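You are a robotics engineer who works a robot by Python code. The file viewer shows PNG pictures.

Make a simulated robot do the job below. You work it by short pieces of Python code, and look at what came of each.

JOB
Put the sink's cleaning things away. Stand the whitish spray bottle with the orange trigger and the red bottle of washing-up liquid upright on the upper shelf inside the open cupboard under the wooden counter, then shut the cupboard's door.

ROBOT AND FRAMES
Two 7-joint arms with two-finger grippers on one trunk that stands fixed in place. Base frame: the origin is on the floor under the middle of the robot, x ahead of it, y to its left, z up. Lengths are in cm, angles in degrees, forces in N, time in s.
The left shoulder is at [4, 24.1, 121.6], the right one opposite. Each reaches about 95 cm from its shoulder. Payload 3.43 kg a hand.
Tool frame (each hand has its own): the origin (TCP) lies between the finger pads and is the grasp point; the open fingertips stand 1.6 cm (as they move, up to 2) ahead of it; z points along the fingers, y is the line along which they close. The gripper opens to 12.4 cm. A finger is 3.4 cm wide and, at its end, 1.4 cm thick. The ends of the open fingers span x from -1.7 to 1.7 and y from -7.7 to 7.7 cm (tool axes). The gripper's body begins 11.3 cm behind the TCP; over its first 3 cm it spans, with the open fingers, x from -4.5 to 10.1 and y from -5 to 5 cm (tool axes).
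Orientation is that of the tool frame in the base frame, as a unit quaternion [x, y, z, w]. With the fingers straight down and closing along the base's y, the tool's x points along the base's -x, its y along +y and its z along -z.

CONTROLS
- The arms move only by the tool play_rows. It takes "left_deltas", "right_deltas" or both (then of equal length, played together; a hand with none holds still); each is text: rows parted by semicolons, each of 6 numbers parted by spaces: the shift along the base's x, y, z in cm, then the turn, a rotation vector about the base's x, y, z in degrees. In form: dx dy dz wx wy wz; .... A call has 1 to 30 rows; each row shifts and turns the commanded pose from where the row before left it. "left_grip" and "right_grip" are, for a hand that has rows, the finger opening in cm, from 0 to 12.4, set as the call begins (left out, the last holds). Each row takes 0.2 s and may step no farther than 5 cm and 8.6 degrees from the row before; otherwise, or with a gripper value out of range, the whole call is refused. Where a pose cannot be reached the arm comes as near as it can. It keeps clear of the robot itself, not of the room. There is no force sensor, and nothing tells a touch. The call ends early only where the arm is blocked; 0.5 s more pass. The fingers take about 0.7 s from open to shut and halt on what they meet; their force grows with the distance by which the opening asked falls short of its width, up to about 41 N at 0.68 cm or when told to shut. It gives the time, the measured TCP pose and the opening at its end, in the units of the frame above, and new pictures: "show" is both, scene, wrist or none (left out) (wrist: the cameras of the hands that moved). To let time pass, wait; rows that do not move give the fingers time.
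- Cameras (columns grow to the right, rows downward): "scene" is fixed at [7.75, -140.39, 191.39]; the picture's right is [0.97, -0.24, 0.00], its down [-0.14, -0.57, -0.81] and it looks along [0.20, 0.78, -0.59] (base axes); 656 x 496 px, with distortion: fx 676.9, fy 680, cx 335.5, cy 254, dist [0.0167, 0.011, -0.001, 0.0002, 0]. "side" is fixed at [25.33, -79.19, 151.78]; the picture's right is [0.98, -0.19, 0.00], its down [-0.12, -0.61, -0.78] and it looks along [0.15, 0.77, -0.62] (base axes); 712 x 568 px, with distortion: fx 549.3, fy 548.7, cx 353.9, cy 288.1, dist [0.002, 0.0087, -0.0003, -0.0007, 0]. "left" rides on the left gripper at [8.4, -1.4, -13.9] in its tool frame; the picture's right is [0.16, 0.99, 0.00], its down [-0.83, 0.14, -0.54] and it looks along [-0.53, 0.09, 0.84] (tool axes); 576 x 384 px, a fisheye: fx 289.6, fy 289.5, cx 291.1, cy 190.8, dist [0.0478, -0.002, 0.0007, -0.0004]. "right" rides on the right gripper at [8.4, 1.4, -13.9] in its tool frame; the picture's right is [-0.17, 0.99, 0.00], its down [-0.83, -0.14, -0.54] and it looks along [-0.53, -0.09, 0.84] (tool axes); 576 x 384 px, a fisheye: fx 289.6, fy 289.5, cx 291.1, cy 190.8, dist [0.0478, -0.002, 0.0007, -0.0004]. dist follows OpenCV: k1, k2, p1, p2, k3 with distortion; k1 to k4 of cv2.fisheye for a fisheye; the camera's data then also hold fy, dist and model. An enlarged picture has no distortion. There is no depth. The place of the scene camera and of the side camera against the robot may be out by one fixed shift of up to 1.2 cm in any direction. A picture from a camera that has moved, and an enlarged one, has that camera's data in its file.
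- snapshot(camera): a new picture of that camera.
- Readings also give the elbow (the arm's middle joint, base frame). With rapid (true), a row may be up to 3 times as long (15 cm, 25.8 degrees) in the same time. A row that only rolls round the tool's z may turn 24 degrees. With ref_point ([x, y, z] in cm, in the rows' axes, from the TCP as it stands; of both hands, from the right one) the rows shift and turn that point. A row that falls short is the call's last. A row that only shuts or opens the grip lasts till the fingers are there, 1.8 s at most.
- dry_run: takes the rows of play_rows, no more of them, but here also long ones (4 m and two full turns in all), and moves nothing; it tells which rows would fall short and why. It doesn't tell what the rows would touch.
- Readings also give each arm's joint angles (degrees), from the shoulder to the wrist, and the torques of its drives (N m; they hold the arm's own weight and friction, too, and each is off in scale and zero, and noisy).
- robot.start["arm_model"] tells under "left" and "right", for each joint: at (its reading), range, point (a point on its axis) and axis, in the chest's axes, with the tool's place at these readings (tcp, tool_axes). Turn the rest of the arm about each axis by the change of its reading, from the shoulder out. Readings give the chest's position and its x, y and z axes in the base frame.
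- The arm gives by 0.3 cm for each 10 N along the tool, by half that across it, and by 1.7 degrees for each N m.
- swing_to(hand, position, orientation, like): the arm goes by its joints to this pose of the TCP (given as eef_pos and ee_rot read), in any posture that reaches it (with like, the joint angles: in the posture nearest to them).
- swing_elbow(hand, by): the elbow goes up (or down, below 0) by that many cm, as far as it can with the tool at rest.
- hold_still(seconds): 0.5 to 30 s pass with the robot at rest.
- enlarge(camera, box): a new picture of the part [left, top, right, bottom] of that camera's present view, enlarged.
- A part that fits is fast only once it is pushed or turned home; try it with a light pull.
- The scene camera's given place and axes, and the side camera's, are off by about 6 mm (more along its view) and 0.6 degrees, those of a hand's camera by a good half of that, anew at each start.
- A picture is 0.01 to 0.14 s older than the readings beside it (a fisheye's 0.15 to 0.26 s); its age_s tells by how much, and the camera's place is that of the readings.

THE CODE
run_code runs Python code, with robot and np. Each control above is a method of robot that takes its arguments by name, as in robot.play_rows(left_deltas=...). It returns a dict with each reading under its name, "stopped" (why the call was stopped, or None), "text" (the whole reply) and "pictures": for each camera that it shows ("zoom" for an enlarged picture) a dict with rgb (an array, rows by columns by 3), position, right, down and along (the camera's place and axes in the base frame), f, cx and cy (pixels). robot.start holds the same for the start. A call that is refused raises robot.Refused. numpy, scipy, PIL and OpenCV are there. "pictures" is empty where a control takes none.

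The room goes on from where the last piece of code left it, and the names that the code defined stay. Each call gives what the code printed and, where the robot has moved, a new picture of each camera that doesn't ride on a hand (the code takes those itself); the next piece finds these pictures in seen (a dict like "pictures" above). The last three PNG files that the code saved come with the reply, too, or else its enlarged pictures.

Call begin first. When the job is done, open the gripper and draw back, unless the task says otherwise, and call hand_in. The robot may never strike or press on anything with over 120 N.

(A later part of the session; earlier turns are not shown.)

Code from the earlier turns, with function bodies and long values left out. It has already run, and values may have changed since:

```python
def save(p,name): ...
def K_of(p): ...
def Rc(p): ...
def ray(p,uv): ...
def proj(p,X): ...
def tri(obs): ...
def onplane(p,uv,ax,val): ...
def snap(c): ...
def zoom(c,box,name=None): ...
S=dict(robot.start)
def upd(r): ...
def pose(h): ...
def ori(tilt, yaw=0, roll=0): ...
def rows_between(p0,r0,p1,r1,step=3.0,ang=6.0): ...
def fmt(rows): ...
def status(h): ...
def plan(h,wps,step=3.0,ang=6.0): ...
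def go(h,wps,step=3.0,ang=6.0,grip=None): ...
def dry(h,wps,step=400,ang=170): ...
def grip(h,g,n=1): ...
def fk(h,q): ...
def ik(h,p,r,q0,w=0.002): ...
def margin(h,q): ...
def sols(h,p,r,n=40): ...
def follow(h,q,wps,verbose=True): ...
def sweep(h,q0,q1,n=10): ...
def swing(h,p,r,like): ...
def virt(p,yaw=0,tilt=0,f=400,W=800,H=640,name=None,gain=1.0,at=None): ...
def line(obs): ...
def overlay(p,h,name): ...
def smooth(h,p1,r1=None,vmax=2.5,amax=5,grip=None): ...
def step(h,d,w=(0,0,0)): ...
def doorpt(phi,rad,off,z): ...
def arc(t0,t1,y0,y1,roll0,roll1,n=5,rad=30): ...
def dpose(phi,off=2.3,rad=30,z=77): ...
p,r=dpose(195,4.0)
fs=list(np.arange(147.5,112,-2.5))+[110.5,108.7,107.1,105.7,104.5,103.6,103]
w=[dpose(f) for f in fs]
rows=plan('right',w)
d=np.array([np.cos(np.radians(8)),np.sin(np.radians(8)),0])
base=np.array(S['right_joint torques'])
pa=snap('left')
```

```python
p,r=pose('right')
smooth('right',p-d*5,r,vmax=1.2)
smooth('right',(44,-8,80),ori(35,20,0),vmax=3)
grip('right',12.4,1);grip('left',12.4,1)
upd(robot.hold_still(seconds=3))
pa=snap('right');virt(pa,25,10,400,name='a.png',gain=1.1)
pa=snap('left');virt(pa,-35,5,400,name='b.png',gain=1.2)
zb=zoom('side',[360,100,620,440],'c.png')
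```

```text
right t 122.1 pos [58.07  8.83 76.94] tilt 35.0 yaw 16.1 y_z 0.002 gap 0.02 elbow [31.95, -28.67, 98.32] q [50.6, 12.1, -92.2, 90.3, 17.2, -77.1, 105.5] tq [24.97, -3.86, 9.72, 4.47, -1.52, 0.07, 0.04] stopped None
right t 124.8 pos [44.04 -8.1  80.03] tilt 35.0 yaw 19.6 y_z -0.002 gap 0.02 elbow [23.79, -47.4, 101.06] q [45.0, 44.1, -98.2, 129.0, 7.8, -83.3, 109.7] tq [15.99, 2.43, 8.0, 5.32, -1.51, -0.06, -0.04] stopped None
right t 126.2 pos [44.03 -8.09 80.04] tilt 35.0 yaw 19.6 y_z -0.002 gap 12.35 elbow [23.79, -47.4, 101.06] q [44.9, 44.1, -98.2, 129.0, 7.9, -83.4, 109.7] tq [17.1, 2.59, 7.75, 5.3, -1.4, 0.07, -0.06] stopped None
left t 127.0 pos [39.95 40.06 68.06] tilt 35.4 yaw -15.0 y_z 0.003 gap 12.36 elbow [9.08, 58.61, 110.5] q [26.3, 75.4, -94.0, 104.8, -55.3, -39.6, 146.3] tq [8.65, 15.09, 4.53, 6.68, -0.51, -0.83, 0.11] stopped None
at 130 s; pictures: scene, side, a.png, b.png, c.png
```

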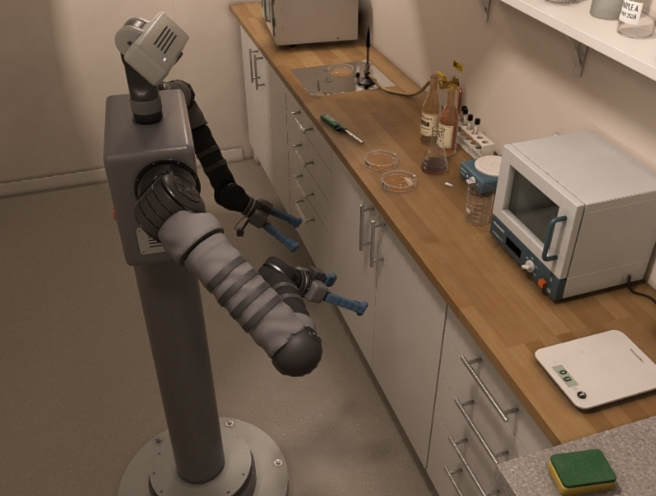

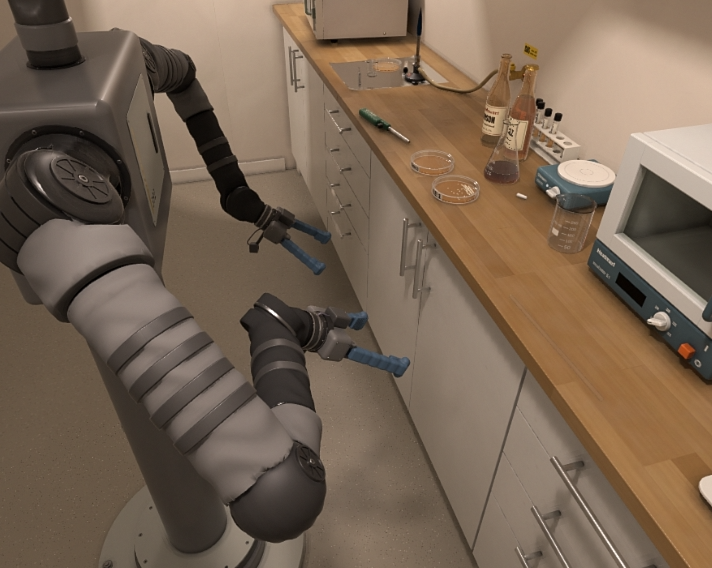

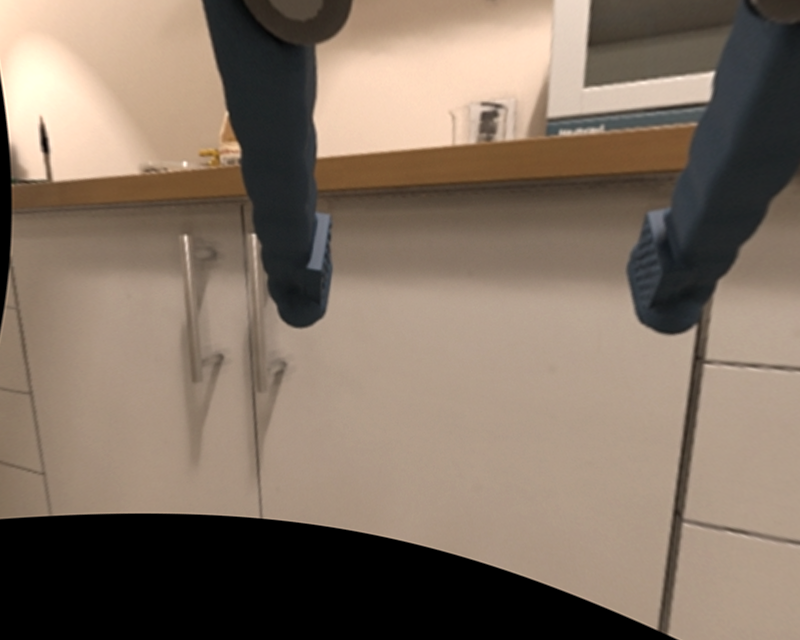

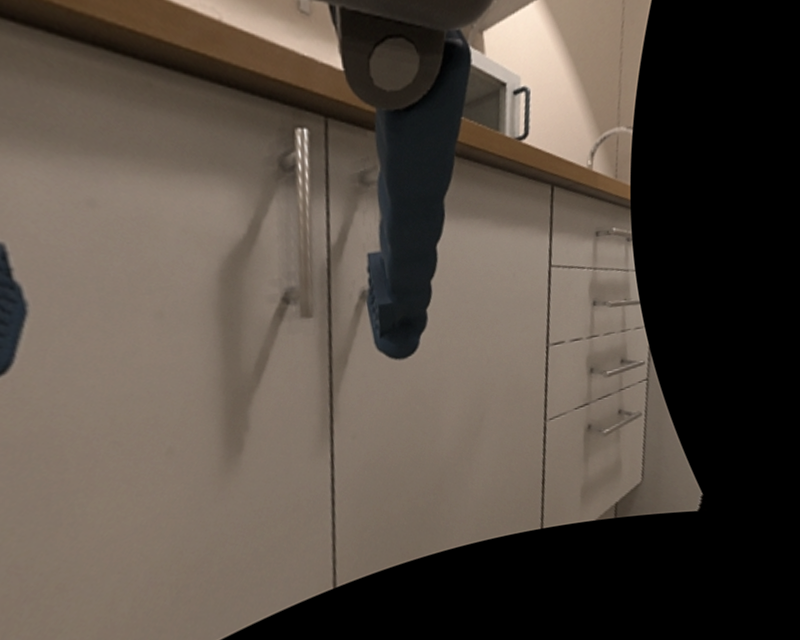

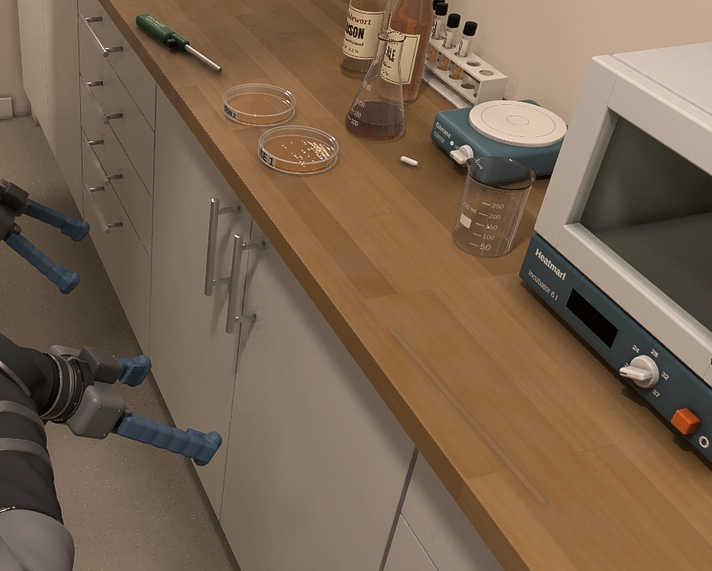

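Request:
hand_in()

```text
Handed in.
```

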